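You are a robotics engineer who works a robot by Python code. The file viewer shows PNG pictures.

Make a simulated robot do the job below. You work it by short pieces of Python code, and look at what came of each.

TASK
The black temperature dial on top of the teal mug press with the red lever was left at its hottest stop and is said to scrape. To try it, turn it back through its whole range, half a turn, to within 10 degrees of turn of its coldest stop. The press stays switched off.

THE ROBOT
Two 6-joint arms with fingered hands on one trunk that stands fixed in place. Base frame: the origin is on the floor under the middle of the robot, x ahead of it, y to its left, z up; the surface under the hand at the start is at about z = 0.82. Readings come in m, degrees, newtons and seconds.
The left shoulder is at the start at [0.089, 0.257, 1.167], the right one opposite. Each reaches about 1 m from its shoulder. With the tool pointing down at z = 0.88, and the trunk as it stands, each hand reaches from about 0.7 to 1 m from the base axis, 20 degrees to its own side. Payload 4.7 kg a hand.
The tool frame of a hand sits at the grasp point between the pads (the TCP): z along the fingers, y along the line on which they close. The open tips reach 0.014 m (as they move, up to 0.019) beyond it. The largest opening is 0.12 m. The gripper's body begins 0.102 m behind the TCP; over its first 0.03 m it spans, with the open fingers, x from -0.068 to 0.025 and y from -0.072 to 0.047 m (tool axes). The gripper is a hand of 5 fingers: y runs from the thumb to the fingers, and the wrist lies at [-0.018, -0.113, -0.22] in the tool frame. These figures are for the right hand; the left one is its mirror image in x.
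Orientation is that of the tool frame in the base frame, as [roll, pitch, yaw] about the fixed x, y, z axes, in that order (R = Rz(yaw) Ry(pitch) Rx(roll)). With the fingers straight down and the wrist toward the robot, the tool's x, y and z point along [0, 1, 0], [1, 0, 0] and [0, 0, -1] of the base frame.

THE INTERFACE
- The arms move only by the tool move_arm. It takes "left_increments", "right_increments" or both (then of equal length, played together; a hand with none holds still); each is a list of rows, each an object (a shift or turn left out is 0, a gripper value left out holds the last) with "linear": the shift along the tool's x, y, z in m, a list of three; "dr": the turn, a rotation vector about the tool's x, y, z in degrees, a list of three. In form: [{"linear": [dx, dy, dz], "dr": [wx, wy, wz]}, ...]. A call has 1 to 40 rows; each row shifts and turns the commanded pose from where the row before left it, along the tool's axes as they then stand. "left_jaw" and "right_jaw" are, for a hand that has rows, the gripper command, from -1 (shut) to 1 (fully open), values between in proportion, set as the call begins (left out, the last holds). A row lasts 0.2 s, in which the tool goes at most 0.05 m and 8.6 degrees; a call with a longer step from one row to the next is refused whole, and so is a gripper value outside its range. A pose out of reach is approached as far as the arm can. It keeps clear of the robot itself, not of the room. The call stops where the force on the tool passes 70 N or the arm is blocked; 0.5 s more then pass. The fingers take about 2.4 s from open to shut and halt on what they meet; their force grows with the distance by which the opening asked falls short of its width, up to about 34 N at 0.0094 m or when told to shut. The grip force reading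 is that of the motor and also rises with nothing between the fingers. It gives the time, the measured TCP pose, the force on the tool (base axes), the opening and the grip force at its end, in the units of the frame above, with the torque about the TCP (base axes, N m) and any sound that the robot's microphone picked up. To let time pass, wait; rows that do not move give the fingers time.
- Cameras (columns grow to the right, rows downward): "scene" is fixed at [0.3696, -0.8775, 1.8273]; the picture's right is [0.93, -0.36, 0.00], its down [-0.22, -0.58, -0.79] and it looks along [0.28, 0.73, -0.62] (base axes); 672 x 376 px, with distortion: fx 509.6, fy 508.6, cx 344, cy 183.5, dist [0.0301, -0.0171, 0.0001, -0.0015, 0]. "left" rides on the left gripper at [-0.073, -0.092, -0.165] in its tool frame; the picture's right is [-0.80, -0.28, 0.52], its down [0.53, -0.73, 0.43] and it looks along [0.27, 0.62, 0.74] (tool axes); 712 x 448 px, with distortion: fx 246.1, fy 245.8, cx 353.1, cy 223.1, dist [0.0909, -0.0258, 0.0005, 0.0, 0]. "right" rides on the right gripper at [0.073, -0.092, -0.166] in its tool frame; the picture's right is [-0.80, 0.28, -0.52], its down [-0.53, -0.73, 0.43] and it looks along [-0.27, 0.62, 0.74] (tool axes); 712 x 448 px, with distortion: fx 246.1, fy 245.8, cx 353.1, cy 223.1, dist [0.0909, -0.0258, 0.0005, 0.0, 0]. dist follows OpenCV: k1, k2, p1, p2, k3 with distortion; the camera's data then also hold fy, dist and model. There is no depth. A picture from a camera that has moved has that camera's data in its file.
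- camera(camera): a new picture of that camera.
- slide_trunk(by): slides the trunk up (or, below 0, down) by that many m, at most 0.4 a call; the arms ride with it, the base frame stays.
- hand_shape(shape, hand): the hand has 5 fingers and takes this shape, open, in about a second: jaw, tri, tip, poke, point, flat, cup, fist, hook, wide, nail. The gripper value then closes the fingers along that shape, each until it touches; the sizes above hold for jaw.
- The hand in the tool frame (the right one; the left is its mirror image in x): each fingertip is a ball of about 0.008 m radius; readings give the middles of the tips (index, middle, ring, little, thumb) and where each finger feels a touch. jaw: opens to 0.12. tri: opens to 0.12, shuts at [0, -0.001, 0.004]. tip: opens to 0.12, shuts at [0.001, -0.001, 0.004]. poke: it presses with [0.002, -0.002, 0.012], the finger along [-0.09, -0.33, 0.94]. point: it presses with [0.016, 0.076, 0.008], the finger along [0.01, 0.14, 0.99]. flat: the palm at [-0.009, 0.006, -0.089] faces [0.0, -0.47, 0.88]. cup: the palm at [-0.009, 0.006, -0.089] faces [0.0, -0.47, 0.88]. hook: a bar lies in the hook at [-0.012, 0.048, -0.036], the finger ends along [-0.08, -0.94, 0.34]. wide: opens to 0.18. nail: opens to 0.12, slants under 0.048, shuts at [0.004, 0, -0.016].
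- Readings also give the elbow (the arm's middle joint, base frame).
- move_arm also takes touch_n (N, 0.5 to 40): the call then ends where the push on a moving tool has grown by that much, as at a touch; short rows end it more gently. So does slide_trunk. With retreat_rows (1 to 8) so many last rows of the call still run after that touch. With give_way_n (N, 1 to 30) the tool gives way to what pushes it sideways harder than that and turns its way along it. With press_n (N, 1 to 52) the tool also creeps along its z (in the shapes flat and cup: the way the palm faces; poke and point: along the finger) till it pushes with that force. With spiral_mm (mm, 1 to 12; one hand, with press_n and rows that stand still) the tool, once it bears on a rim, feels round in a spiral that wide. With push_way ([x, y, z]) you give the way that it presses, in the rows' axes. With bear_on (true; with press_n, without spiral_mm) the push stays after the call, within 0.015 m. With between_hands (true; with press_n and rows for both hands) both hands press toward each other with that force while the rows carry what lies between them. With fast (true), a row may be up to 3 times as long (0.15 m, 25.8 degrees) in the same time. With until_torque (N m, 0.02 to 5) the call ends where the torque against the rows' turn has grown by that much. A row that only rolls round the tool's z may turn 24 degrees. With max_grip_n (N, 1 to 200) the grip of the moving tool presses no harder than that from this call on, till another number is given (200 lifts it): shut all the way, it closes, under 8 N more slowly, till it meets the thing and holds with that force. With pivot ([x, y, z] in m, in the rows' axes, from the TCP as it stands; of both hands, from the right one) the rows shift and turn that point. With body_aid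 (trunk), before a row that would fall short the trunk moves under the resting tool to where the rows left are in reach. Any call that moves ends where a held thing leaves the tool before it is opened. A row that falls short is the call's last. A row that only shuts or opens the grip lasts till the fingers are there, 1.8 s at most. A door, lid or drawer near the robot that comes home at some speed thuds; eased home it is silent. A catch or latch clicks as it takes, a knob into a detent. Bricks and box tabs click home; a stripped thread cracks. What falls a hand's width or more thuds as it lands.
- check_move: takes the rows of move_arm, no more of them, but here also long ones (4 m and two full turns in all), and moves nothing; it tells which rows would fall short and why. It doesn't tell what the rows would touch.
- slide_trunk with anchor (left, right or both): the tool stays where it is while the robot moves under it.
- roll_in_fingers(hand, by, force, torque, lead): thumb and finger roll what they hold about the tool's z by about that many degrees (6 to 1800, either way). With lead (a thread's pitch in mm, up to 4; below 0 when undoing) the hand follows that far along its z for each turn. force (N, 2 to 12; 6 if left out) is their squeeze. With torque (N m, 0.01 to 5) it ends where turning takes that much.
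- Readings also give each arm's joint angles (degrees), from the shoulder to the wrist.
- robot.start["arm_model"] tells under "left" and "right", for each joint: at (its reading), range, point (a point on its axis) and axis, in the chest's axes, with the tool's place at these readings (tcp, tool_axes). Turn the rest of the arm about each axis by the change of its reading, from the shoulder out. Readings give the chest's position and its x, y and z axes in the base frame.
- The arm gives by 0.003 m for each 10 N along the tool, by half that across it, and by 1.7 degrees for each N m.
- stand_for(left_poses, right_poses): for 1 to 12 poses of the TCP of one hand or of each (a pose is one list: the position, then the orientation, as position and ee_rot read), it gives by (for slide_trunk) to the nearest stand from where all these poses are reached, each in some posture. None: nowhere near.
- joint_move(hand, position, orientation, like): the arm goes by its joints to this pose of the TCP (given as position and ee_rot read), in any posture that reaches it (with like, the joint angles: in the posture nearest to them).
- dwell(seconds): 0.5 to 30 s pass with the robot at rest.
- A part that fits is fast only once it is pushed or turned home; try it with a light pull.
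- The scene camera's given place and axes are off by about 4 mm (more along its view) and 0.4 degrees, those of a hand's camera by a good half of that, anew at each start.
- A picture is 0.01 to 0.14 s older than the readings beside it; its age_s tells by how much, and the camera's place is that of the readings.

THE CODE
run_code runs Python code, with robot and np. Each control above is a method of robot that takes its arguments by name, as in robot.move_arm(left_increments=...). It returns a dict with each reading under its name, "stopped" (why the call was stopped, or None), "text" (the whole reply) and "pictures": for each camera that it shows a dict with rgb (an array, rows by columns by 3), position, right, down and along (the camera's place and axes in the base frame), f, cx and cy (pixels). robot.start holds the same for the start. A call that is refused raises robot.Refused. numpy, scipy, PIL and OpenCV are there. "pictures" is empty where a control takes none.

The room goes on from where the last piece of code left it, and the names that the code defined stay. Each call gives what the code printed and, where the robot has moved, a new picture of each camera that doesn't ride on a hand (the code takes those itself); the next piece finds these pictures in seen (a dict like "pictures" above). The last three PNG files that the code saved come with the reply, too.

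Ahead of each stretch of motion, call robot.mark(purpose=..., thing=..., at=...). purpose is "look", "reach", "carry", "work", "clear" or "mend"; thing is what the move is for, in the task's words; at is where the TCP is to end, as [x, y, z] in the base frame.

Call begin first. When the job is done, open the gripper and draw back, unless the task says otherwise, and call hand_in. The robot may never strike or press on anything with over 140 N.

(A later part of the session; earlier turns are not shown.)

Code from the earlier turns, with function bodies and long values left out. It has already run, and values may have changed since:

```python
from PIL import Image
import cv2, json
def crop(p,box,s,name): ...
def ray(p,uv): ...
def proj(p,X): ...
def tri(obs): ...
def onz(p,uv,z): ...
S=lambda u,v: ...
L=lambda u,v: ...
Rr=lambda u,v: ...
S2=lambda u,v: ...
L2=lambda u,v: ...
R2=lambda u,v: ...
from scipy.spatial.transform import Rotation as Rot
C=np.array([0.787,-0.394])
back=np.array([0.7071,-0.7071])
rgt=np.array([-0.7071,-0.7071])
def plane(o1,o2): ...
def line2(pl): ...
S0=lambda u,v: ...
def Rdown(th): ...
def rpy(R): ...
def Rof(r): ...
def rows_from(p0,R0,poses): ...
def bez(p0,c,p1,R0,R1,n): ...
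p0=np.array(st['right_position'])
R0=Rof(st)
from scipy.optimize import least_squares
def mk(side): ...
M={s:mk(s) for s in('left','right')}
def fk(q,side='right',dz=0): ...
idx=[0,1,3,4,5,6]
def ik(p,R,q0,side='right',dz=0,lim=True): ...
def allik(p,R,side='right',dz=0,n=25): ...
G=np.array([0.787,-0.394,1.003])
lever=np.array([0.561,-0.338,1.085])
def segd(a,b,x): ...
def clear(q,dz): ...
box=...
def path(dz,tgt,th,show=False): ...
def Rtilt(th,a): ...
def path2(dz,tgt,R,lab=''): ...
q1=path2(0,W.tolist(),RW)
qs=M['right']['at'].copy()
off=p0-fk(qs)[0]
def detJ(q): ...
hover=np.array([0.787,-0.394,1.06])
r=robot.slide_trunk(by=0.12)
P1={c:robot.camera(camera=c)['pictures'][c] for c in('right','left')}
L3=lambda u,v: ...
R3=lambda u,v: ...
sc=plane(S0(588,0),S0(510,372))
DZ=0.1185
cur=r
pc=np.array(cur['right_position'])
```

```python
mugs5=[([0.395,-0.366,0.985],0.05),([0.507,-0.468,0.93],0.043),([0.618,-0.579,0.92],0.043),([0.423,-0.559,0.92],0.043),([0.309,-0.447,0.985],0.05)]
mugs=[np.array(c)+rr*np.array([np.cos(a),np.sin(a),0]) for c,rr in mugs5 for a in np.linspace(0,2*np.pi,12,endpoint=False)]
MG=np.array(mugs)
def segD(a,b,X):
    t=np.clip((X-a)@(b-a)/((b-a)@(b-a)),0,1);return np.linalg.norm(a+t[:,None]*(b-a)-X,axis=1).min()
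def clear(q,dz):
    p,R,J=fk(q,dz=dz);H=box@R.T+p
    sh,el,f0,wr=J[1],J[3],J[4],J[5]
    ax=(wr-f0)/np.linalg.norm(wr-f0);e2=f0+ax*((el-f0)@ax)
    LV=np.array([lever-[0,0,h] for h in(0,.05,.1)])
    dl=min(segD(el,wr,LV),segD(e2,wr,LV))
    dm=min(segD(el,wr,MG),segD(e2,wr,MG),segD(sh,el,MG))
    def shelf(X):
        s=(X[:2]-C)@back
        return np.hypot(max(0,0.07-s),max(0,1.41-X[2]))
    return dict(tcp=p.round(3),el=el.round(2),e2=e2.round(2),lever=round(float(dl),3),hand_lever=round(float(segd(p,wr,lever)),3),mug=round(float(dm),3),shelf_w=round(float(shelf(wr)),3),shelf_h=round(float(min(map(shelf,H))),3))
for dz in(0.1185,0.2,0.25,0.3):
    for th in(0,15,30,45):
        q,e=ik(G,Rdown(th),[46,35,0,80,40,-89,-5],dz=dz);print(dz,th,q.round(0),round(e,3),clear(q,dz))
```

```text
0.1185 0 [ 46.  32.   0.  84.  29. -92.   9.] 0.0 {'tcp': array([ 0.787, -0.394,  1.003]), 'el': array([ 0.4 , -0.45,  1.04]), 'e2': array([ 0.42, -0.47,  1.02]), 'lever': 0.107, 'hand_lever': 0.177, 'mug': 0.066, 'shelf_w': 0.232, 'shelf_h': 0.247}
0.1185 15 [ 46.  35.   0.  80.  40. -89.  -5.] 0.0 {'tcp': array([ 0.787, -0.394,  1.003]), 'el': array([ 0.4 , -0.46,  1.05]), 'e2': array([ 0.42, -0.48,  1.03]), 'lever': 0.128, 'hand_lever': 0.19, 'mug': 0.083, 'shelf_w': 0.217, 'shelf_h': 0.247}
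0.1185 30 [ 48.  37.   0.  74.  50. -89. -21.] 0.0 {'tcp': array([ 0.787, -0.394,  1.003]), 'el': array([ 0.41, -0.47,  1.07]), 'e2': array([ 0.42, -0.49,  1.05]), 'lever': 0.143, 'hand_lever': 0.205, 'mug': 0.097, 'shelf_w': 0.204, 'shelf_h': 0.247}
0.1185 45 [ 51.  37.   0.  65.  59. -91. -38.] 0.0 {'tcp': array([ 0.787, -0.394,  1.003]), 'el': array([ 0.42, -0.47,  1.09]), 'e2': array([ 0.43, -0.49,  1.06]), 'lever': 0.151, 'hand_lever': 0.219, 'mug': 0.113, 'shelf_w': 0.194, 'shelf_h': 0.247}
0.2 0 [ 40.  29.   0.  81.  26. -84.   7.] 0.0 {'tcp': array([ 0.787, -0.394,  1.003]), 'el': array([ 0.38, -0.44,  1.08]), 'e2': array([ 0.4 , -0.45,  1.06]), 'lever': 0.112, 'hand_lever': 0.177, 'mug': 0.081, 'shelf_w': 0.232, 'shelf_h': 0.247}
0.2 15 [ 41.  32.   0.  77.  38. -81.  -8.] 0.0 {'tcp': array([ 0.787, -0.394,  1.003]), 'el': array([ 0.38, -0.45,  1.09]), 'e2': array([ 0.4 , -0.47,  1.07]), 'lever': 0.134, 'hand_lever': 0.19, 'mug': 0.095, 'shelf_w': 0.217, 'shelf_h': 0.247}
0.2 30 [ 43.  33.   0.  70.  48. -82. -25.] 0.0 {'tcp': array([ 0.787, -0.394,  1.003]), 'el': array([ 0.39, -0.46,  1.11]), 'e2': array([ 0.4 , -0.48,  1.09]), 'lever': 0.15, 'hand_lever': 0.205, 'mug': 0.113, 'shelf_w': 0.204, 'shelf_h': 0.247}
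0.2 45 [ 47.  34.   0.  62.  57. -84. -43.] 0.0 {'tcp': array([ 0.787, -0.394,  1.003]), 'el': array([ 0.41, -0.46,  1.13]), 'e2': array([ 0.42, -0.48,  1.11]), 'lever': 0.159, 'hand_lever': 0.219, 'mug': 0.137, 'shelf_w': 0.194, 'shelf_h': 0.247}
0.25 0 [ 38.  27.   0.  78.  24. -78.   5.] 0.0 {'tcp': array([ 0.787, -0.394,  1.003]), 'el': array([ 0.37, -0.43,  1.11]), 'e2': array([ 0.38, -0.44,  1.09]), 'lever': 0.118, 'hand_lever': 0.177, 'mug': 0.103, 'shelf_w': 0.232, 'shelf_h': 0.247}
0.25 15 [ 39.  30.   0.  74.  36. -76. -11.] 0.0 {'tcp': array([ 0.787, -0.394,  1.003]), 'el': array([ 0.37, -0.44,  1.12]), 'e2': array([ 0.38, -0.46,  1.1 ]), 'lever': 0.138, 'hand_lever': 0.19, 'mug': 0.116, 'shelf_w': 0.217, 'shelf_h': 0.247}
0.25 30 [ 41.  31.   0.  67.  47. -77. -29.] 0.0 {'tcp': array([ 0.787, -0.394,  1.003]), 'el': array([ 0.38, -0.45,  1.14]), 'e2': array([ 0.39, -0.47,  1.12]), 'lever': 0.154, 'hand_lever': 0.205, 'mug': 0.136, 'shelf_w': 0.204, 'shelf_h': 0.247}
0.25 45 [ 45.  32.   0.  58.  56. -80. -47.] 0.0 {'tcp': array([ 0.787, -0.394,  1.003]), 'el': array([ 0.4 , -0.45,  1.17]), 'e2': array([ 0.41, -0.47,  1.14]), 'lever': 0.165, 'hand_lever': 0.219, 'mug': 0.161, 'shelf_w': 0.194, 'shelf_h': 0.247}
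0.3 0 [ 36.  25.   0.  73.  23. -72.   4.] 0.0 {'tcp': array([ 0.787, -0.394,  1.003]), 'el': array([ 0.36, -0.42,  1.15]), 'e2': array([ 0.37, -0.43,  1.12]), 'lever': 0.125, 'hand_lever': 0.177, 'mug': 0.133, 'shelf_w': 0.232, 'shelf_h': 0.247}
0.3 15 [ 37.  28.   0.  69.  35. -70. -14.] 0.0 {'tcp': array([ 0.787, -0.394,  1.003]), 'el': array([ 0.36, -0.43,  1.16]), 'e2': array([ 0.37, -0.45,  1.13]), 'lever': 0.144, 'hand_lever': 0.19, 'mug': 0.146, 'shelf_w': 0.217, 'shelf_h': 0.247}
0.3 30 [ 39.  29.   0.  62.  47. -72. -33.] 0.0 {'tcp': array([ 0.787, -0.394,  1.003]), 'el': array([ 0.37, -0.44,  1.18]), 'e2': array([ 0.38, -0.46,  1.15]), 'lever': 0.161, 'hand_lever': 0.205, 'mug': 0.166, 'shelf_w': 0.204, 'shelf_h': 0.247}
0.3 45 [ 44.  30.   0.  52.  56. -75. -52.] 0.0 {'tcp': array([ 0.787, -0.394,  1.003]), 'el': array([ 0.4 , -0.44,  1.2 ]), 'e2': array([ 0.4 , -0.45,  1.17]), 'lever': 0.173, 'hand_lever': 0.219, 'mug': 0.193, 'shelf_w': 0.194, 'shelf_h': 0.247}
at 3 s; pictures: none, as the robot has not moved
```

```python
from scipy.optimize import minimize
DZ=0.1185+0.17;TH=30
hover=np.array([0.787,-0.394,1.062])
qs=np.array(cur['right_joint angles'])
qh,e=ik(hover,Rdown(TH),[39,29,0,62,47,-72,-33],dz=DZ);print(qh,e,clear(qh,DZ))
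qa,e=ik(hover+[-0.02,0.02,0.09],Rdown(TH),qh,dz=DZ)
def qpath(x,ts):
    c1=np.zeros(7);c1[idx]=x[:6];c2=np.zeros(7);c2[idx]=x[6:]
    t=ts[:,None]
    return (1-t)**4*qs+4*t*(1-t)**3*c1+6*t**2*(1-t)**2*c2+4*t**3*(1-t)*qa+t**4*qh
ts=np.linspace(0,1,21)
def cost(x):
    Q=qpath(x,ts);F=[fk(q,dz=DZ) for q in Q];Pp=np.array([f[0] for f in F])
    c=np.linalg.norm(np.diff(Pp,axis=0),axis=1).sum()
    c+=0.15*sum(np.linalg.norm(Rot.from_matrix(a[1].T@b[1]).as_rotvec()) for a,b in zip(F,F[1:]))
    c+=2e-4*(np.diff(Q,axis=0)**2).sum()
    for p,R,J in F:
        H=np.r_[box@R.T+p,[J[5]+[*(0.06*back),0]]]
        d=np.hypot(np.maximum(0,0.07-(H[:,:2]-C)@back),np.maximum(0,1.41-H[:,2])).min()
        c+=300*max(0,0.10-d)**2
    c+=0.01*(np.maximum(0,-105-Q[:,5])**2).sum()
    return c
x0=np.r_[(qs*.7+qh*.3)[idx],(qs*.4+qh*.6)[idx]]
res=minimize(cost,x0,method='BFGS',options=dict(maxiter=25,eps=1e-3))
print(res.fun)
for q in qpath(res.x,np.linspace(0,1,15)): print(q.round(0),round(detJ(q),3),fk(q)[1][:,2].round(2),clear(q,DZ))
```

```text
[ 41.813  32.19    0.     68.556  47.689 -78.824 -27.39 ] 2.8169580261585188e-11 {'tcp': array([ 0.787, -0.394,  1.062]), 'el': array([ 0.38, -0.45,  1.19]), 'e2': array([ 0.39, -0.47,  1.16]), 'lever': 0.187, 'hand_lever': 0.218, 'mug': 0.182, 'shelf_w': 0.152, 'shelf_h': 0.188}
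1.1827958084202976
[ 53. 123.   0. 111. 122. -94.  32.] 0.01 [ 0.  0. -1.] {'tcp': array([ 0.337, -0.463,  1.628]), 'el': array([ 0.02, -0.63,  1.64]), 'e2': array([ 0.02, -0.65,  1.67]), 'lever': 0.823, 'hand_lever': 0.601, 'mug': 0.506, 'shelf_w': 0.407, 'shelf_h': 0.231}
[ 52. 113.   0. 110. 118. -93.  28.] 0.002 [-0.01  0.01 -1.  ] {'tcp': array([ 0.385, -0.467,  1.593]), 'el': array([ 0.08, -0.66,  1.6 ]), 'e2': array([ 0.08, -0.68,  1.62]), 'lever': 0.77, 'hand_lever': 0.553, 'mug': 0.505, 'shelf_w': 0.353, 'shelf_h': 0.195}
[ 49. 101.   0. 110. 112. -93.  23.] -0.007 [-0.04  0.04 -1.  ] {'tcp': array([ 0.437, -0.463,  1.54 ]), 'el': array([ 0.14, -0.67,  1.55]), 'e2': array([ 0.15, -0.7 ,  1.57]), 'lever': 0.703, 'hand_lever': 0.488, 'mug': 0.503, 'shelf_w': 0.296, 'shelf_h': 0.162}
[ 46.  90.   0. 110. 107. -93.  19.] -0.017 [-0.07  0.08 -0.99] {'tcp': array([ 0.487, -0.45 ,  1.476]), 'el': array([ 0.2 , -0.67,  1.49]), 'e2': array([ 0.21, -0.7 ,  1.5 ]), 'lever': 0.625, 'hand_lever': 0.413, 'mug': 0.485, 'shelf_w': 0.245, 'shelf_h': 0.138}
[ 42.  78.   0. 109. 100. -93.  14.] -0.026 [-0.1   0.12 -0.99] {'tcp': array([ 0.529, -0.43 ,  1.407]), 'el': array([ 0.25, -0.66,  1.41]), 'e2': array([ 0.26, -0.69,  1.42]), 'lever': 0.544, 'hand_lever': 0.336, 'mug': 0.444, 'shelf_w': 0.207, 'shelf_h': 0.123}
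[ 39.  68.   0. 107.  94. -92.   9.] -0.034 [-0.11  0.17 -0.98] {'tcp': array([ 0.564, -0.406,  1.339]), 'el': array([ 0.28, -0.64,  1.34]), 'e2': array([ 0.3 , -0.66,  1.34]), 'lever': 0.466, 'hand_lever': 0.263, 'mug': 0.383, 'shelf_w': 0.182, 'shelf_h': 0.116}
[ 36.  58.   0. 105.  87. -92.   4.] -0.042 [-0.12  0.21 -0.97] {'tcp': array([ 0.595, -0.381,  1.278]), 'el': array([ 0.3 , -0.61,  1.28]), 'e2': array([ 0.32, -0.63,  1.27]), 'lever': 0.396, 'hand_lever': 0.201, 'mug': 0.316, 'shelf_w': 0.167, 'shelf_h': 0.11}
[ 35.  50.   0. 102.  80. -91.  -0.] -0.049 [-0.11  0.23 -0.97] {'tcp': array([ 0.623, -0.36 ,  1.225]), 'el': array([ 0.31, -0.57,  1.23]), 'e2': array([ 0.33, -0.59,  1.22]), 'lever': 0.334, 'hand_lever': 0.155, 'mug': 0.256, 'shelf_w': 0.158, 'shelf_h': 0.113}
[ 34.  44.   0.  98.  74. -90.  -5.] -0.055 [-0.1   0.23 -0.97] {'tcp': array([ 0.651, -0.345,  1.182]), 'el': array([ 0.32, -0.54,  1.2 ]), 'e2': array([ 0.34, -0.56,  1.19]), 'lever': 0.284, 'hand_lever': 0.132, 'mug': 0.211, 'shelf_w': 0.154, 'shelf_h': 0.131}
[ 35.  39.   0.  93.  67. -89.  -9.] -0.06 [-0.08  0.21 -0.97] {'tcp': array([ 0.679, -0.337,  1.148]), 'el': array([ 0.34, -0.51,  1.18]), 'e2': array([ 0.35, -0.53,  1.16]), 'lever': 0.246, 'hand_lever': 0.134, 'mug': 0.183, 'shelf_w': 0.156, 'shelf_h': 0.147}
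[ 36.  36.   0.  88.  61. -88. -13.] -0.065 [-0.06  0.17 -0.98] {'tcp': array([ 0.708, -0.339,  1.123]), 'el': array([ 0.35, -0.49,  1.18]), 'e2': array([ 0.37, -0.51,  1.15]), 'lever': 0.22, 'hand_lever': 0.151, 'mug': 0.173, 'shelf_w': 0.156, 'shelf_h': 0.157}
[ 38.  34.   0.  82.  56. -86. -17.] -0.068 [-0.04  0.12 -0.99] {'tcp': array([ 0.735, -0.349,  1.106]), 'el': array([ 0.36, -0.47,  1.18]), 'e2': array([ 0.38, -0.49,  1.15]), 'lever': 0.205, 'hand_lever': 0.173, 'mug': 0.172, 'shelf_w': 0.152, 'shelf_h': 0.161}
[ 40.  33.   0.  77.  52. -84. -21.] -0.069 [-0.02  0.07 -1.  ] {'tcp': array([ 0.76 , -0.365,  1.094]), 'el': array([ 0.37, -0.46,  1.18]), 'e2': array([ 0.39, -0.48,  1.16]), 'lever': 0.197, 'hand_lever': 0.195, 'mug': 0.178, 'shelf_w': 0.145, 'shelf_h': 0.163}
[ 42.  33.   0.  72.  49. -82. -24.] -0.07 [-0.    0.02 -1.  ] {'tcp': array([ 0.778, -0.382,  1.082]), 'el': array([ 0.38, -0.46,  1.19]), 'e2': array([ 0.4 , -0.48,  1.16]), 'lever': 0.193, 'hand_lever': 0.212, 'mug': 0.184, 'shelf_w': 0.142, 'shelf_h': 0.17}
[ 42.  32.   0.  69.  48. -79. -27.] -0.069 [ 0. -0. -1.] {'tcp': array([ 0.787, -0.394,  1.062]), 'el': array([ 0.38, -0.45,  1.19]), 'e2': array([ 0.39, -0.47,  1.16]), 'lever': 0.187, 'hand_lever': 0.218, 'mug': 0.182, 'shelf_w': 0.152, 'shelf_h': 0.188}
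at 3 s; pictures: none, as the robot has not moved
```

```python
def cost2(x):
    c=cost(x)
    for q in qpath(x,ts):
        p,R,J=fk(q,dz=DZ);c+=300*max(0,0.175-np.linalg.norm(p-lever))**2
    return c
res2=minimize(cost2,res.x,method='BFGS',options=dict(maxiter=20,eps=1e-3))
for q in qpath(res2.x,np.linspace(0,1,11)): print(q.round(0),clear(q,DZ))
robot.mark(purpose='reach',thing='black temperature dial',at=(pc+[0,0,0.17]).tolist())
cur=robot.slide_trunk(by=0.17)
print(cur['text'])
pc=np.array(cur['right_position']);Rc=Rof(cur)
tt=np.linspace(0,1,300);Q=qpath(res2.x,tt);F=[fk(q,dz=DZ) for q in Q];Pp=np.array([f[0] for f in F])
off=pc-Pp[0];print('off',off)
ds=np.maximum(np.linalg.norm(np.diff(Pp,axis=0),axis=1)/0.042,np.abs(np.diff(Q,axis=0)).max(1)/7)
s=np.r_[0,np.cumsum(ds)];n=int(s[-1]+4.5);k=np.arange(n)+.5;v=np.minimum(1,np.minimum(k/3,(n-k)/5));u=np.cumsum(v)/v.sum()
tr=np.interp(u*s[-1],s,tt)
ps=[(fk(q,dz=DZ)[0]+off*min(1,2*(1-t)),fk(q,dz=DZ)[1]) for q,t in zip(qpath(res2.x,tr),tr)]
rows=rows_from(pc,Rc,ps)
print(n,max(np.linalg.norm(r['linear']) for r in rows),max(np.linalg.norm(r['dr']) for r in rows))
print(robot.check_move(right_increments=rows+[{'linear':[0,0,0.06]}])['text'])
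P2={c:robot.camera(camera=c)['pictures'][c] for c in('right','left')}
Image.fromarray(P2['right']['rgb']).resize((1424,896),Image.BICUBIC).save('right.png')
```

```text
[ 53. 123.   0. 111. 122. -94.  32.] {'tcp': array([ 0.337, -0.463,  1.628]), 'el': array([ 0.02, -0.63,  1.64]), 'e2': array([ 0.02, -0.65,  1.67]), 'lever': 0.823, 'hand_lever': 0.601, 'mug': 0.506, 'shelf_w': 0.407, 'shelf_h': 0.231}
[ 53. 108.   0. 111. 116. -93.  26.] {'tcp': array([ 0.406, -0.459,  1.581]), 'el': array([ 0.1 , -0.66,  1.59]), 'e2': array([ 0.11, -0.69,  1.6 ]), 'lever': 0.746, 'hand_lever': 0.534, 'mug': 0.506, 'shelf_w': 0.339, 'shelf_h': 0.189}
[ 49.  92.   0. 111. 107. -91.  20.] {'tcp': array([ 0.48 , -0.438,  1.507]), 'el': array([ 0.19, -0.67,  1.5 ]), 'e2': array([ 0.21, -0.7 ,  1.52]), 'lever': 0.643, 'hand_lever': 0.442, 'mug': 0.491, 'shelf_w': 0.271, 'shelf_h': 0.157}
[ 45.  76.   0. 111.  99. -91.  13.] {'tcp': array([ 0.544, -0.403,  1.423]), 'el': array([ 0.27, -0.65,  1.41]), 'e2': array([ 0.29, -0.68,  1.41]), 'lever': 0.531, 'hand_lever': 0.345, 'mug': 0.438, 'shelf_w': 0.221, 'shelf_h': 0.141}
[ 41.  61.   0. 108.  89. -90.   6.] {'tcp': array([ 0.597, -0.364,  1.342]), 'el': array([ 0.31, -0.61,  1.32]), 'e2': array([ 0.33, -0.63,  1.31]), 'lever': 0.425, 'hand_lever': 0.261, 'mug': 0.351, 'shelf_w': 0.191, 'shelf_h': 0.132}
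[ 39.  50.   0. 104.  80. -89.  -0.] {'tcp': array([ 0.641, -0.333,  1.271]), 'el': array([ 0.34, -0.56,  1.25]), 'e2': array([ 0.36, -0.58,  1.24]), 'lever': 0.336, 'hand_lever': 0.202, 'mug': 0.27, 'shelf_w': 0.175, 'shelf_h': 0.12}
[ 38.  41.   0.  98.  70. -88.  -7.] {'tcp': array([ 0.682, -0.318,  1.21 ]), 'el': array([ 0.35, -0.52,  1.2 ]), 'e2': array([ 0.37, -0.54,  1.19]), 'lever': 0.269, 'hand_lever': 0.175, 'mug': 0.212, 'shelf_w': 0.161, 'shelf_h': 0.116}
[ 38.  36.   0.  90.  62. -87. -13.] {'tcp': array([ 0.72 , -0.321,  1.16 ]), 'el': array([ 0.36, -0.49,  1.19]), 'e2': array([ 0.38, -0.5 ,  1.17]), 'lever': 0.226, 'hand_lever': 0.176, 'mug': 0.186, 'shelf_w': 0.152, 'shelf_h': 0.128}
[ 40.  34.   0.  82.  55. -85. -18.] {'tcp': array([ 0.752, -0.343,  1.123]), 'el': array([ 0.37, -0.47,  1.18]), 'e2': array([ 0.39, -0.48,  1.16]), 'lever': 0.203, 'hand_lever': 0.191, 'mug': 0.18, 'shelf_w': 0.145, 'shelf_h': 0.142}
[ 42.  33.   0.  75.  50. -82. -23.] {'tcp': array([ 0.775, -0.373,  1.093]), 'el': array([ 0.38, -0.46,  1.19]), 'e2': array([ 0.4 , -0.48,  1.16]), 'lever': 0.195, 'hand_lever': 0.21, 'mug': 0.185, 'shelf_w': 0.14, 'shelf_h': 0.159}
[ 42.  32.   0.  69.  48. -79. -27.] {'tcp': array([ 0.787, -0.394,  1.062]), 'el': array([ 0.38, -0.45,  1.19]), 'e2': array([ 0.39, -0.47,  1.16]), 'lever': 0.187, 'hand_lever': 0.218, 'mug': 0.182, 'shelf_w': 0.152, 'shelf_h': 0.188}
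time: 5.8
left_position: [0.7092, -0.0257, 1.714]
left_ee_rot: [-179.9, -0.1, 90.1]
left_force: [0.3, 1.4, 0.9]
left_torque: [-0.01, -0.02, 0.0]
left_grip_width: 0.1194
left_gripper_force: 0.0
left_shape: jaw
left_fingertips: [[-0.0067, 0.068, 0.004], [0.0133, 0.0687, 0.0054], [0.0327, 0.0697, 0.0002], [0.0513, 0.0671, -0.0219], [-0.0001, -0.0691, 0.0031]]
left_joint angles: [123.0, 8.7, 0.0, 32.0, 13.9, -114.0, 25.0]
left_elbow: [0.4258, 0.1201, 1.6816]
right_position: [0.3427, -0.4667, 1.6263]
right_ee_rot: [-179.9, -0.1, 90.0]
right_force: [0.2, 1.0, 0.6]
right_torque: [0.01, 0.0, 0.0]
right_grip_width: 0.1127
right_gripper_force: 0.1
right_shape: tip
right_fingertips: [[0.0004, 0.065, 0.0034], [-0.0105, -0.0032, -0.0558], [-0.0304, -0.0088, -0.0667], [-0.0433, -0.0093, -0.0738], [0.0002, -0.0698, 0.0022]]
right_joint angles: [52.9, 123.2, 0.0, 110.4, 122.8, -93.4, 31.6]
right_elbow: [0.0153, -0.6301, 1.6462]
trunk travel left (down, up): [-0.901, 0.039]
chest position: [0.0044, -0.0047, 1.4226]
chest axes: [[1.0, 0.0, -0.0033], [0.0, 1.0, 0.0026], [0.0033, -0.0026, 1.0]]
off [ 0.006 -0.004 -0.002]
23 0.041094156985242616 5.271705863109369
every row is in reach
right fingertips at the last pose, as now bent (base frame): [[0.842, -0.362, 1.001], [0.788, -0.406, 1.061], [0.794, -0.424, 1.071], [0.799, -0.437, 1.079], [0.726, -0.429, 1.003]]
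at 6 s; pictures: scene, right.png
```

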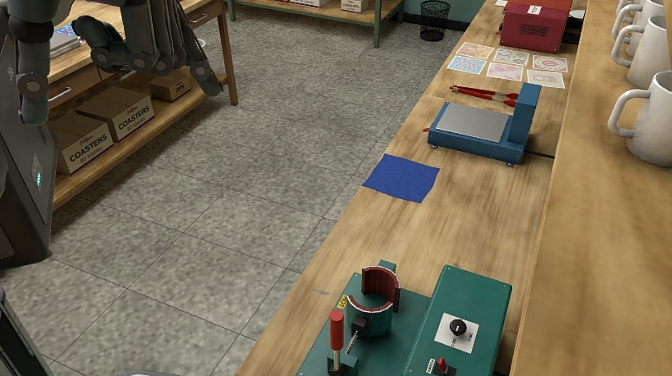

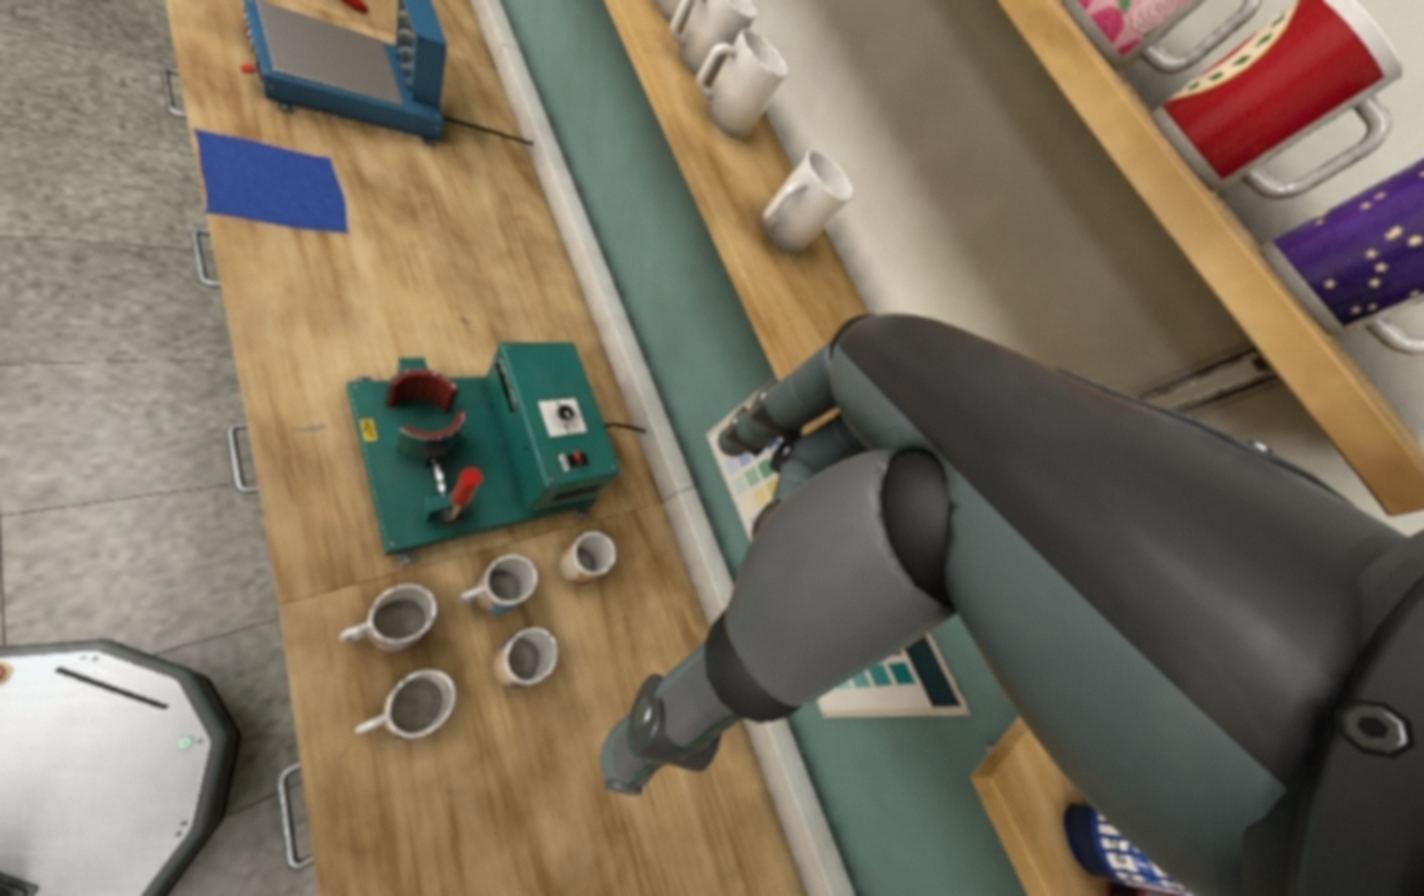

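```python
R4=lambda u,v:(P2['right'],(u/2-.5,v/2-.5))
def sa(X): return np.array([(X[:2]-C)@back,(X[:2]-C)@rgt,X[2]]).round(3)
def ons(p,uv,s):
    o,d=ray(p,uv);t=(s-(o[:2]-C)@back)/(d[:2]@back);return o+t*d
print('cam',sa(P2['right']['position']))
for nm,uv in(('upper edge a',(1000,0)),('upper edge end',(1390,515)),('lower edge',(606,0)),('lower edge',(778,380)),('right shelf corner',(972,777)),('right shelf edge',(1025,893)),('right shelf end back',(1020,718)),('bracket',(988,748))):
    print(nm,[sa(ons(*R4(*uv),s)) for s in(-0.1,0,0.07,0.15,0.27)])
print('lower shelf end',sa(ons(*R2(1340,490),0.07)))
for a,b,c in(((428,566),(416,586),(404,613)),((566,525),(540,551),(512,579)),((456,686),(438,695),(421,704))):
    print(tri([R2(*a),R3(*b),R4(*c)]))
print('elbow path (back offset, along, z)');print(np.array([sa(fk(q,dz=DZ)[2][3]) for q in qpath(res2.x,np.linspace(0,1,11))]))
print('wrist');print(np.array([sa(fk(q,dz=DZ)[2][5]) for q in qpath(res2.x,np.linspace(0,1,11))]))
crop(P2['right'],(400,290,712,448),4,'a.png')
```

```text
cam [-0.38   0.381  1.793]
upper edge a [array([-0.1  ,  0.189,  1.773]), array([0.   , 0.121, 1.765]), array([0.07 , 0.073, 1.76 ]), array([0.15 , 0.018, 1.755]), array([ 0.27 , -0.064,  1.746])]
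upper edge end [array([-0.1  ,  0.441,  1.772]), array([0.   , 0.462, 1.764]), array([0.07 , 0.477, 1.759]), array([0.15 , 0.494, 1.752]), array([0.27 , 0.52 , 1.743])]
lower edge [array([-0.1  , -0.13 ,  1.571]), array([-0.   , -0.312,  1.492]), array([ 0.07 , -0.44 ,  1.437]), array([ 0.15 , -0.586,  1.373]), array([ 0.27 , -0.805,  1.278])]
lower edge [array([-0.1  ,  0.263,  1.568]), array([0.   , 0.221, 1.488]), array([0.07 , 0.191, 1.431]), array([0.15 , 0.157, 1.367]), array([0.27 , 0.106, 1.271])]
right shelf corner [array([-0.1  ,  0.535,  1.569]), array([-0.   ,  0.591,  1.489]), array([0.07 , 0.629, 1.433]), array([0.15 , 0.673, 1.368]), array([0.27 , 0.739, 1.272])]
right shelf edge [array([-0.1  ,  0.593,  1.566]), array([-0.   ,  0.669,  1.485]), array([0.07 , 0.722, 1.429]), array([0.15 , 0.782, 1.364]), array([0.27 , 0.873, 1.266])]
right shelf end back [array([-0.1  ,  0.504,  1.615]), array([0.   , 0.547, 1.552]), array([0.07 , 0.578, 1.507]), array([0.15 , 0.613, 1.456]), array([0.27 , 0.666, 1.38 ])]
bracket [array([-0.1  ,  0.519,  1.588]), array([-0.   ,  0.569,  1.515]), array([0.07 , 0.603, 1.464]), array([0.15 , 0.643, 1.405]), array([0.27 , 0.702, 1.317])]
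lower shelf end [0.07  0.459 1.46 ]
(array([ 0.42 , -0.362,  0.846]), [0.0015, 0.0015, 0.0003])
(array([ 0.518, -0.472,  0.896]), [0.001, 0.0014, 0.0009])
(array([ 0.315, -0.452,  0.922]), [0.0005, 0.0013, 0.0008])
elbow path (back offset, along, z)
[[-0.379  0.711  1.643]
 [-0.294  0.674  1.586]
 [-0.222  0.616  1.505]
 [-0.185  0.55   1.409]
 [-0.183  0.489  1.318]
 [-0.201  0.438  1.248]
 [-0.223  0.397  1.205]
 [-0.237  0.366  1.186]
 [-0.241  0.344  1.184]
 [-0.24   0.332  1.189]
 [-0.242  0.328  1.188]]
wrist
[[-0.337  0.46   1.849]
 [-0.269  0.427  1.799]
 [-0.201  0.372  1.722]
 [-0.151  0.313  1.631]
 [-0.121  0.258  1.541]
 [-0.105  0.211  1.463]
 [-0.091  0.172  1.403]
 [-0.074  0.141  1.36 ]
 [-0.052  0.122  1.332]
 [-0.028  0.114  1.311]
 [-0.012  0.114  1.282]]
at 6 s; pictures: a.png
```

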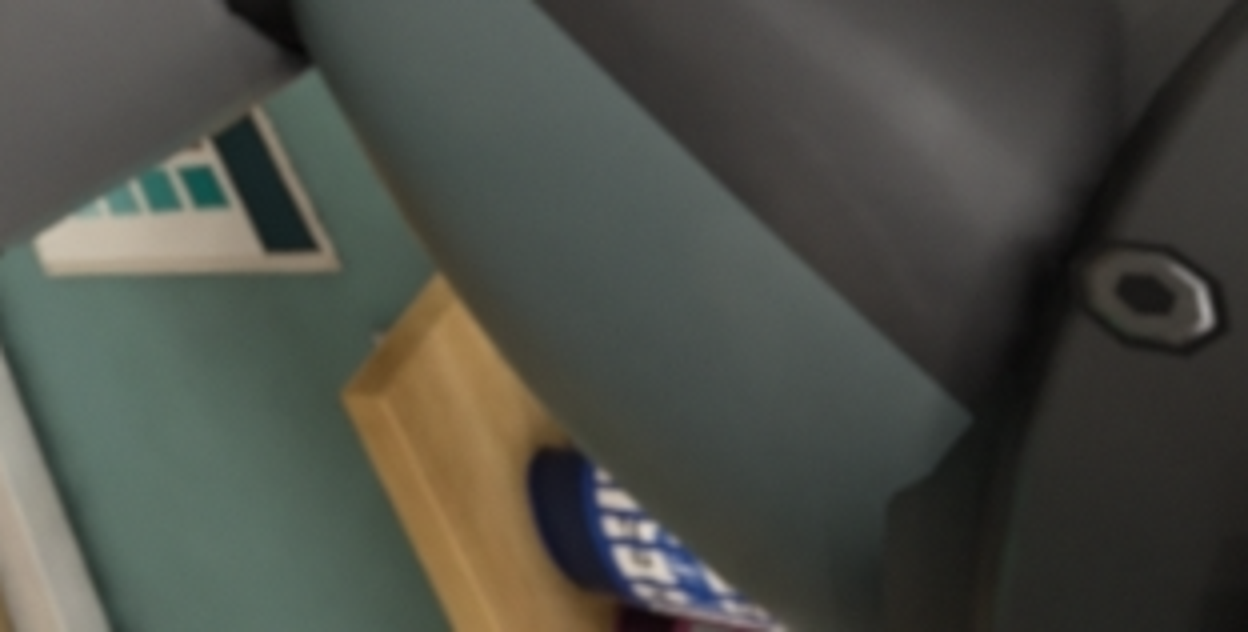

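```python
robot.mark(purpose='reach',thing='black temperature dial',at=hover.tolist())
cur=robot.move_arm(right_increments=rows,right_jaw=0.0)
print(cur['text'])
P3={c:robot.camera(camera=c)['pictures'][c] for c in('right','left','scene')}
Image.fromarray(P3['right']['rgb']).resize((1424,896),Image.BICUBIC).save('right.png')
Image.fromarray(P3['left']['rgb']).resize((1424,896),Image.BICUBIC).save('left.png')
```

```text
time: 11.7
left_position: [0.7095, -0.0267, 1.7158]
left_ee_rot: [-179.9, -0.1, 90.1]
left_force: [0.1, 0.5, -0.2]
left_torque: [0.01, 0.03, 0.02]
left_grip_width: 0.1194
left_gripper_force: 0.0
left_shape: jaw
left_fingertips: [[-0.0067, 0.068, 0.004], [0.0133, 0.0687, 0.0054], [0.0327, 0.0697, 0.0002], [0.0513, 0.0671, -0.0219], [-0.0001, -0.0691, 0.0031]]
left_joint angles: [122.7, 8.6, 0.0, 33.0, 13.9, -114.7, 25.2]
left_elbow: [0.4273, 0.1196, 1.6828]
right_position: [0.7863, -0.3945, 1.0652]
right_ee_rot: [179.8, 0.0, 120.2]
right_force: [-1.1, -0.1, 0.7]
right_torque: [-0.01, 0.0, -0.02]
right_grip_width: 0.0585
right_gripper_force: 0.0
right_shape: tip
right_fingertips: [[0.0004, 0.0381, 0.0048], [-0.0105, -0.0032, -0.0558], [-0.0304, -0.0088, -0.0667], [-0.0429, -0.0104, -0.0744], [0.0002, -0.0386, 0.0026]]
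right_joint angles: [40.9, 32.6, 0.0, 71.3, 48.0, -79.6, -26.3]
right_elbow: [0.3776, -0.4582, 1.1848]
right joints allow a turn about the tool's z of: [150.0, -50.0]
trunk travel left (down, up): [-0.901, 0.039]
chest position: [0.0074, -0.0019, 1.4248]
chest axes: [[1.0, 0.0, -0.0051], [0.0, 1.0, 0.0019], [0.0051, -0.0019, 1.0]]
at 12 s; pictures: scene, right.png, left.png
```

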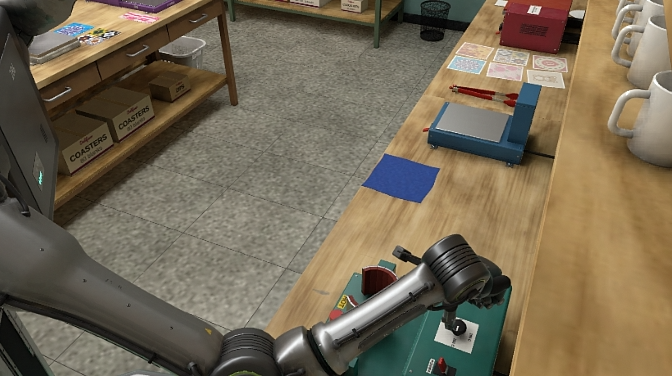

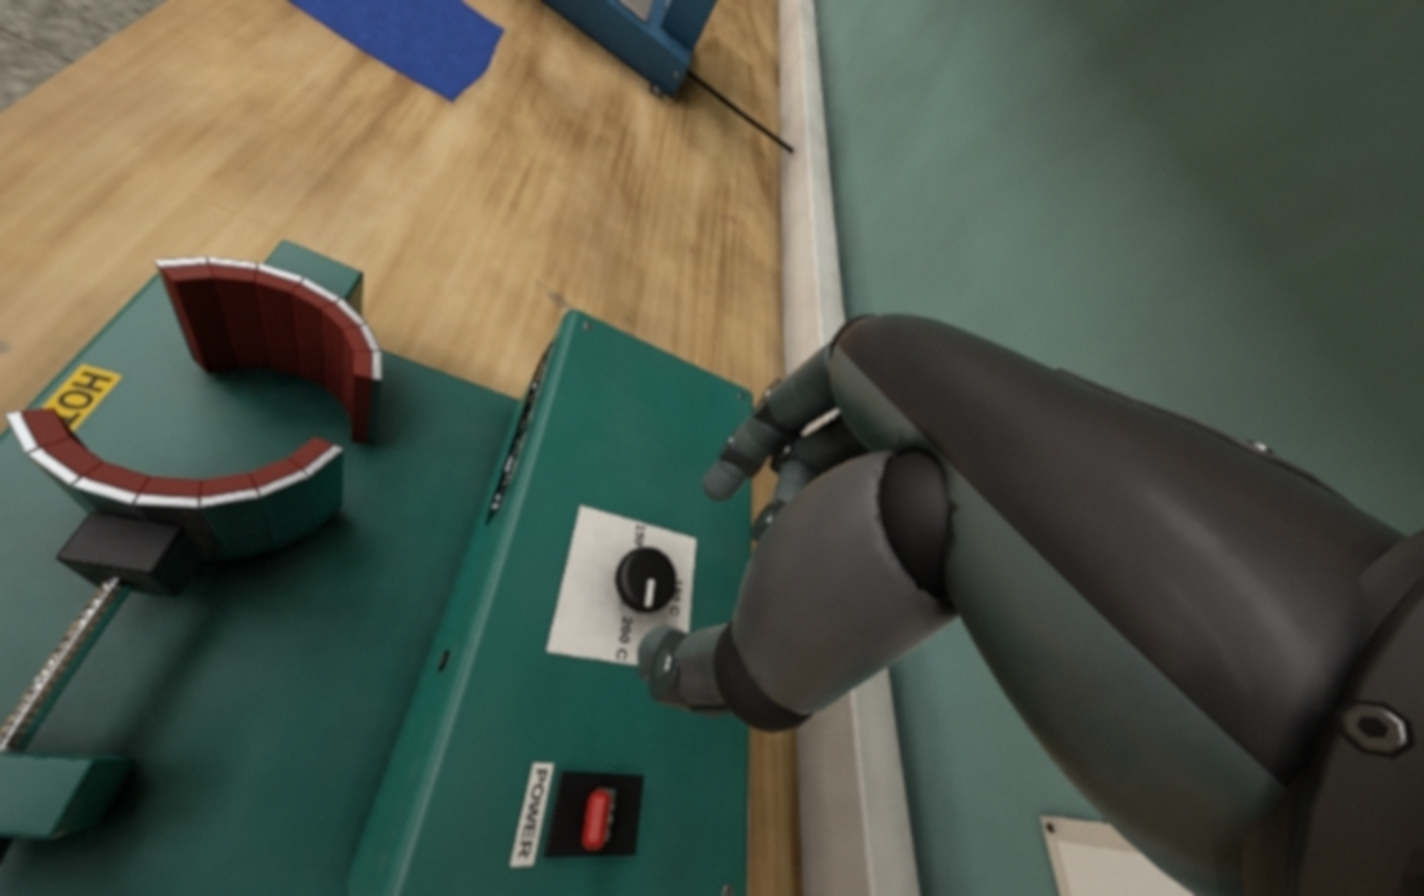

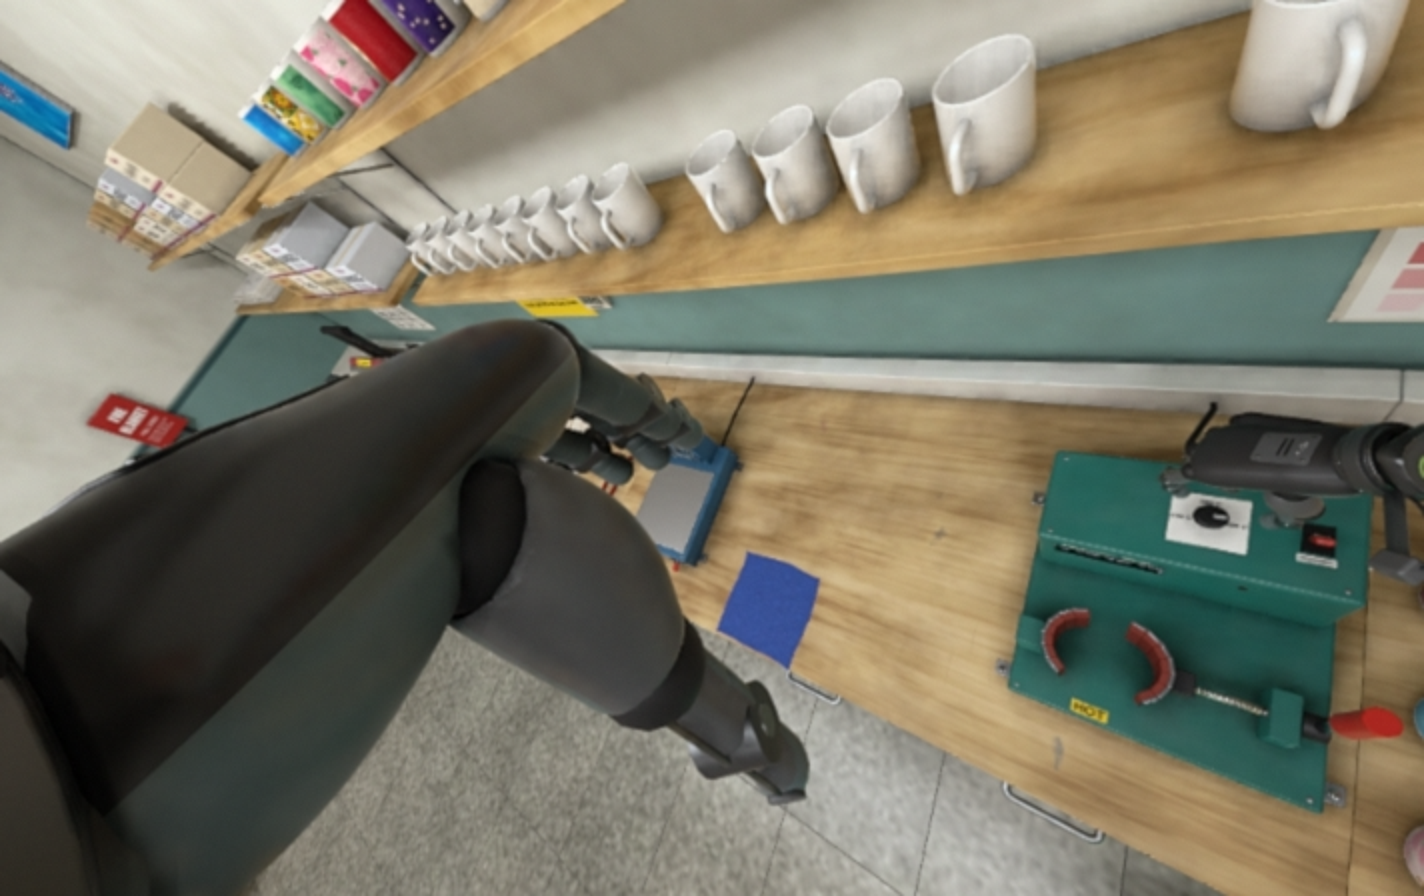

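```python
def overlay(p,box_,s,pts,name):
    im=np.array(Image.fromarray(p['rgb']).crop(box_).resize(((box_[2]-box_[0])*s,(box_[3]-box_[1])*s),Image.BICUBIC))
    for X,col in pts:
        for u,v in proj(p,np.array(X,float)):
            cv2.circle(im,(int((u+.5-box_[0])*s),int((v+.5-box_[1])*s)),2,col,-1)
    Image.fromarray(im).save(name)
def ring(c,r,n=24): return np.array([[c[0]+r*np.cos(a),c[1]+r*np.sin(a),c[2]] for a in np.linspace(0,2*np.pi,n,endpoint=False)])
tips=np.array(cur['right_fingertips'])@Rof(cur).T+cur['right_position']
overlay(P3['right'],(265,225,385,355),8,[(tips[[0,4]],(255,0,0)),(ring([*C,1.012],0.016),(0,255,0)),([[*C,1.012],[*C,0.99]],(255,255,0))],'a.png')
crop(P3['right'],(265,225,385,355),8,'b.png')
```

```text
at 12 s; pictures: a.png, b.png
```

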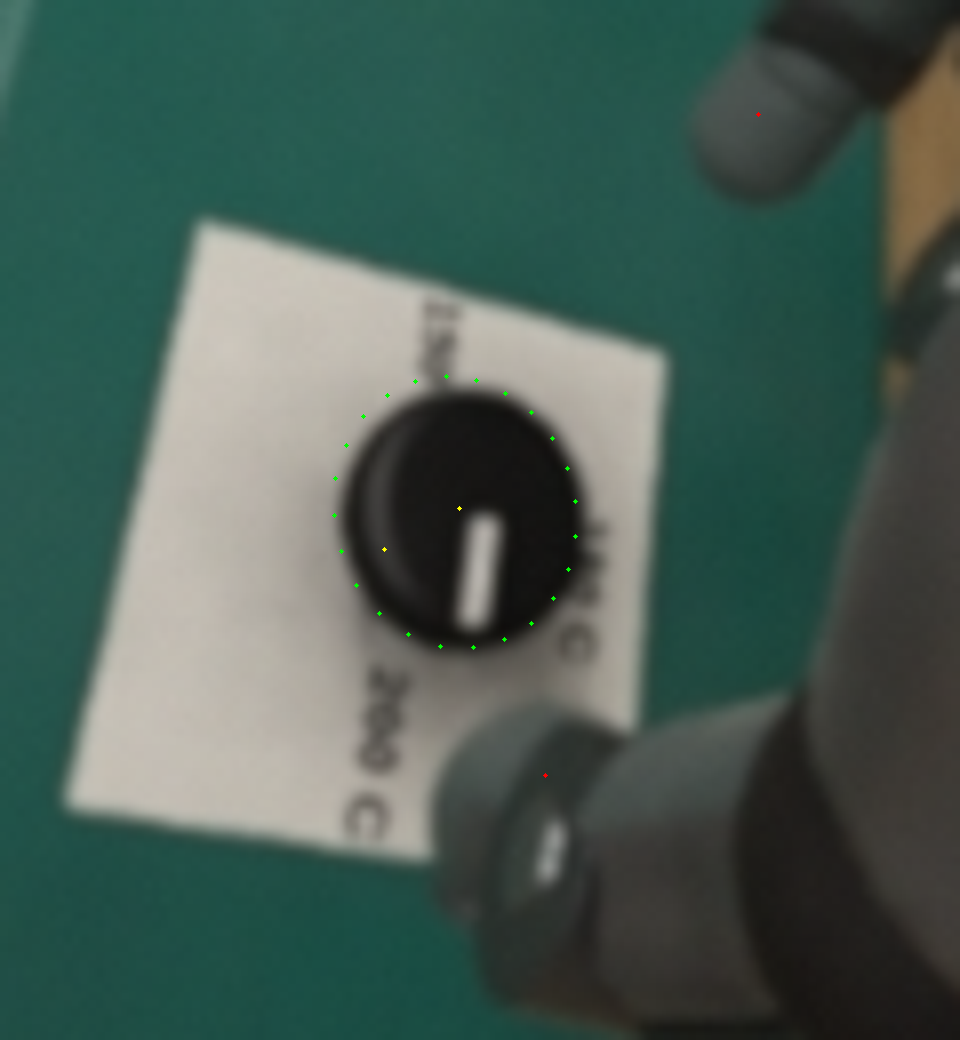

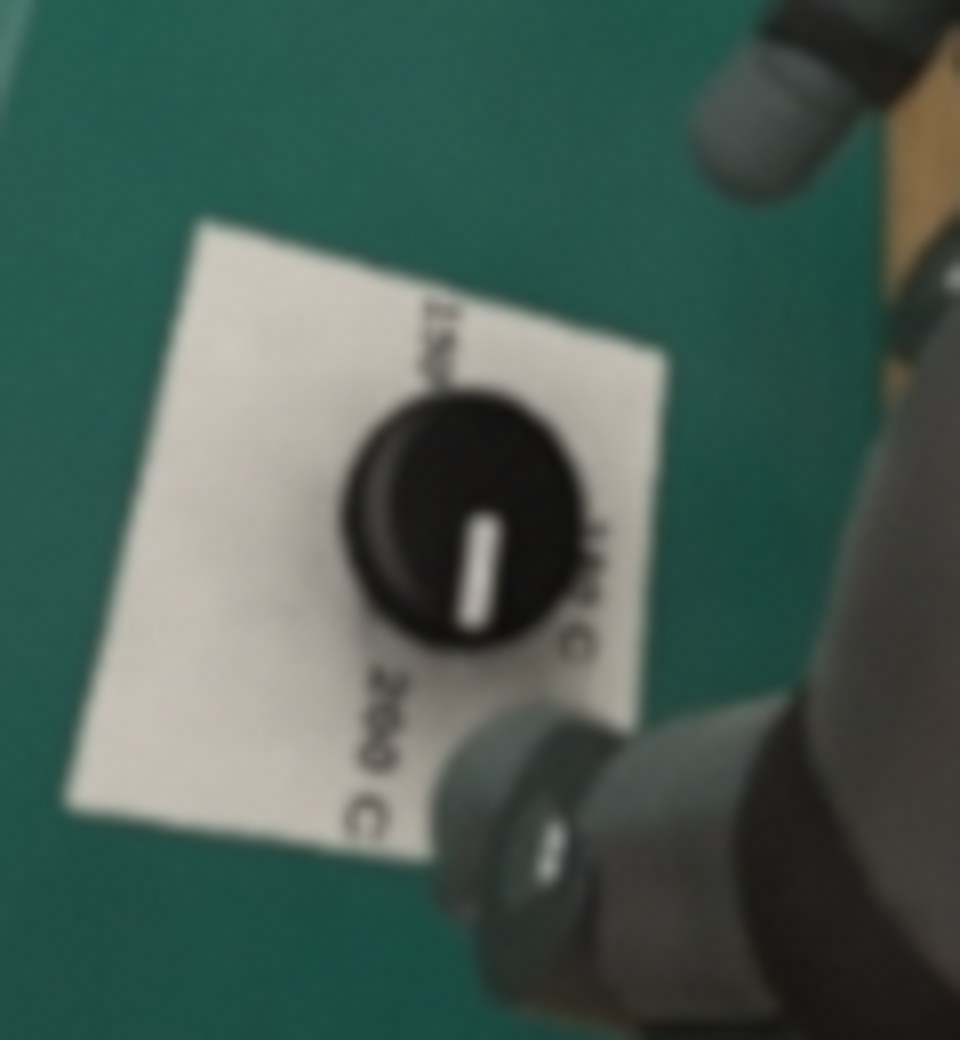

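```python
N=lambda u,v:(P3['right'],(265+u/8-.5,225+v/8-.5))
def triw(obs):
    X=tri(obs)[0];A=np.zeros((3,3));b=np.zeros(3)
    for p,uv in obs:
        o,d=ray(p,uv);w=1/(0.002**2+(0.004*np.linalg.norm(X-o)*(1.6 if p['f']>400 else 1))**2);Mx=(np.eye(3)-np.outer(d,d))*w;A+=Mx;b+=Mx@o
    return np.linalg.solve(A,b)
np.set_printoptions(precision=4)
pts={
'FL':[S(285,150),L(88,440),Rr(143,186),N(200,217)],
'BL':[S(712,293),L(141,104),Rr(412,194),N(669,353)],
'FR':[S(166,485),L(712,503),Rr(247,452),N(62,808)],
'ptr in':[S(457,312),L(456,232),Rr(368,260),N(485,514)],
'ptr out':[S(441,372),L(574,236),Rr(388,310),N(470,632)]}
T={k:triw(o) for k,o in pts.items()}
for k,o in pts.items(): print(k,T[k],tri(o[:1]+o[3:]),tri(o[1:2]+o[3:]))
print('centre',(T['BL']+T['FR'])/2)
for z in(0.986,0.988,0.990,0.992):
    a,b,c=[onz(*pts[k][3],z) for k in('FL','BL','FR')]
    print(z,np.linalg.norm(a-b).round(4),np.linalg.norm(a-c).round(4),(b+c)/2,np.degrees(np.arctan2(*(c-a)[[1,0]])).round(1),np.degrees(np.arctan2(*(b-a)[[1,0]])).round(1))
for z in(1.008,1.010,1.012,1.014):
    a,b=onz(*N(485,514),z),onz(*N(470,632),z);print(z,a,b,np.degrees(np.arctan2(*(b-a)[[1,0]])).round(1))
# silhouette fit of the knob head
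edge=[N(*e) for e in((340,515),(352,460),(385,415),(425,393),(465,387),(520,402),(562,445),(583,510),(575,575),(540,622),(480,650),(425,640),(375,600),(350,560))]
for zt in(1.010,1.012):
    def f(x):
        hull=cv2.convexHull(proj(P3['right'],np.r_[ring([x[0],x[1],zt],x[2]-0.001,72),ring([x[0],x[1],zt-0.001],x[2],72),ring([x[0],x[1],zt-x[3]],x[2],72)]).astype(np.float32))
        return [cv2.pointPolygonTest(hull,(float(e[1][0]),float(e[1][1])),True) for e in edge]
    rr=least_squares(f,[0.788,-0.396,0.015,0.01],diff_step=None,x_scale=1e-3,jac=lambda x:np.array([(np.array(f(x+1e-4*np.eye(4)[i]))-np.array(f(x-1e-4*np.eye(4)[i])))/2e-4 for i in range(4)]).T);print(zt,rr.x,np.abs(rr.fun).max())
```

```text
FL [ 0.7892 -0.3438  0.989 ] (array([ 0.7865, -0.3454,  0.9935]), [0.0015, 0.0015]) (array([ 0.7892, -0.3439,  0.9875]), [0.002, 0.002])
BL [ 0.8388 -0.3946  0.9918] (array([ 0.8362, -0.3956,  0.9947]), [0.0012, 0.0012]) (array([ 0.8397, -0.3947,  0.989 ]), [0.0019, 0.0019])
FR [ 0.7387 -0.395   0.9878] (array([ 0.7373, -0.3951,  0.9914]), [0.0015, 0.0015]) (array([ 0.7388, -0.3955,  0.9849]), [0.0019, 0.0019])
ptr in [ 0.7876 -0.3951  1.0129] (array([ 0.7858, -0.3962,  1.015 ]), [0.0017, 0.0017]) (array([ 0.7879, -0.3954,  1.0107]), [0.0022, 0.0022])
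ptr out [ 0.7786 -0.4049  1.0123] (array([ 0.7766, -0.4057,  1.0155]), [0.0011, 0.0011]) (array([ 0.7794, -0.4057,  1.0089]), [0.0019, 0.0019])
centre [ 0.7888 -0.3948  0.9898]
0.986 0.0733 0.073 [ 0.7922 -0.396   0.986 ] -135.0 -45.0
0.988 0.0727 0.0724 [ 0.7911 -0.3958  0.988 ] -135.0 -45.0
0.99 0.0721 0.0718 [ 0.7901 -0.3957  0.99  ] -135.0 -45.0
0.992 0.0715 0.0712 [ 0.7891 -0.3955  0.992 ] -135.0 -45.0
1.008 [ 0.7917 -0.3968  1.008 ] [ 0.7818 -0.4067  1.008 ] -134.8
1.01 [ 0.7906 -0.3966  1.01  ] [ 0.7807 -0.4065  1.01  ] -134.8
1.012 [ 0.7895 -0.3964  1.012 ] [ 0.7797 -0.4062  1.012 ] -134.8
1.014 [ 0.7883 -0.3963  1.014 ] [ 0.7787 -0.406   1.014 ] -134.8
1.01 [ 0.7899 -0.3954  0.0156  0.0039] 0.3397270142665911
1.012 [ 0.7888 -0.3952  0.0154  0.0039] 0.3397033155289784
at 12 s; pictures: none, as the robot has not moved
```

```python
K=np.array([0.7895,-0.3954])
G=np.array([*K,1.009])
pc=np.array(cur['right_position']);Rc=Rof(cur)
u=np.array([0.1,0.32,0.58,0.8,0.94,1.0]);ul=np.minimum(1,u*1.7)
ps=[(np.r_[pc[:2]+(G[:2]-pc[:2])*b,pc[2]+(G[2]-pc[2])*a],Rc) for a,b in zip(u,ul)]
robot.mark(purpose='reach',thing='black temperature dial',at=G.tolist())
cur=robot.move_arm(right_increments=rows_from(pc,Rc,ps))
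print('\n'.join(l for l in cur['text'].split('\n') if not l.startswith('left')))
P4={c:robot.camera(camera=c)['pictures'][c] for c in('right','left','scene')}
tips=np.array(cur['right_fingertips'])@Rof(cur).T+cur['right_position'];print(tips[[0,4]])
overlay(P4['right'],(285,215,405,355),7,[(tips[[0,4]],(255,0,0)),(ring([*K,1.007],0.0155),(0,255,0))],'a.png')
crop(P4['scene'],(420,296,500,376),10,'b.png')
```

```text
time: 13.3
right_position: [0.7897, -0.3952, 1.0089]
right_ee_rot: [179.9, 0.0, 120.2]
right_force: [0.2, 1.6, -0.1]
right_torque: [-0.01, 0.01, 0.01]
right_grip_width: 0.0585
right_gripper_force: 0.0
right_shape: tip
right_fingertips: [[0.0004, 0.0381, 0.0048], [-0.0105, -0.0032, -0.0558], [-0.0304, -0.0088, -0.0667], [-0.0429, -0.0104, -0.0744], [0.0002, -0.0386, 0.0026]]
right_joint angles: [39.4, 30.2, 0.0, 65.5, 46.9, -73.9, -30.9]
right_elbow: [0.3744, -0.4471, 1.1719]
right joints allow a turn about the tool's z of: [140.0, -40.0]
trunk travel left (down, up): [-0.901, 0.039]
chest position: [0.0074, -0.0018, 1.4248]
chest axes: [[1.0, 0.0, -0.0052], [0.0, 1.0, 0.0019], [0.0052, -0.0019, 1.0]]
[[ 0.8224 -0.3757  1.0042]
 [ 0.7562 -0.4144  1.0062]]
at 13 s; pictures: scene, a.png, b.png
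```

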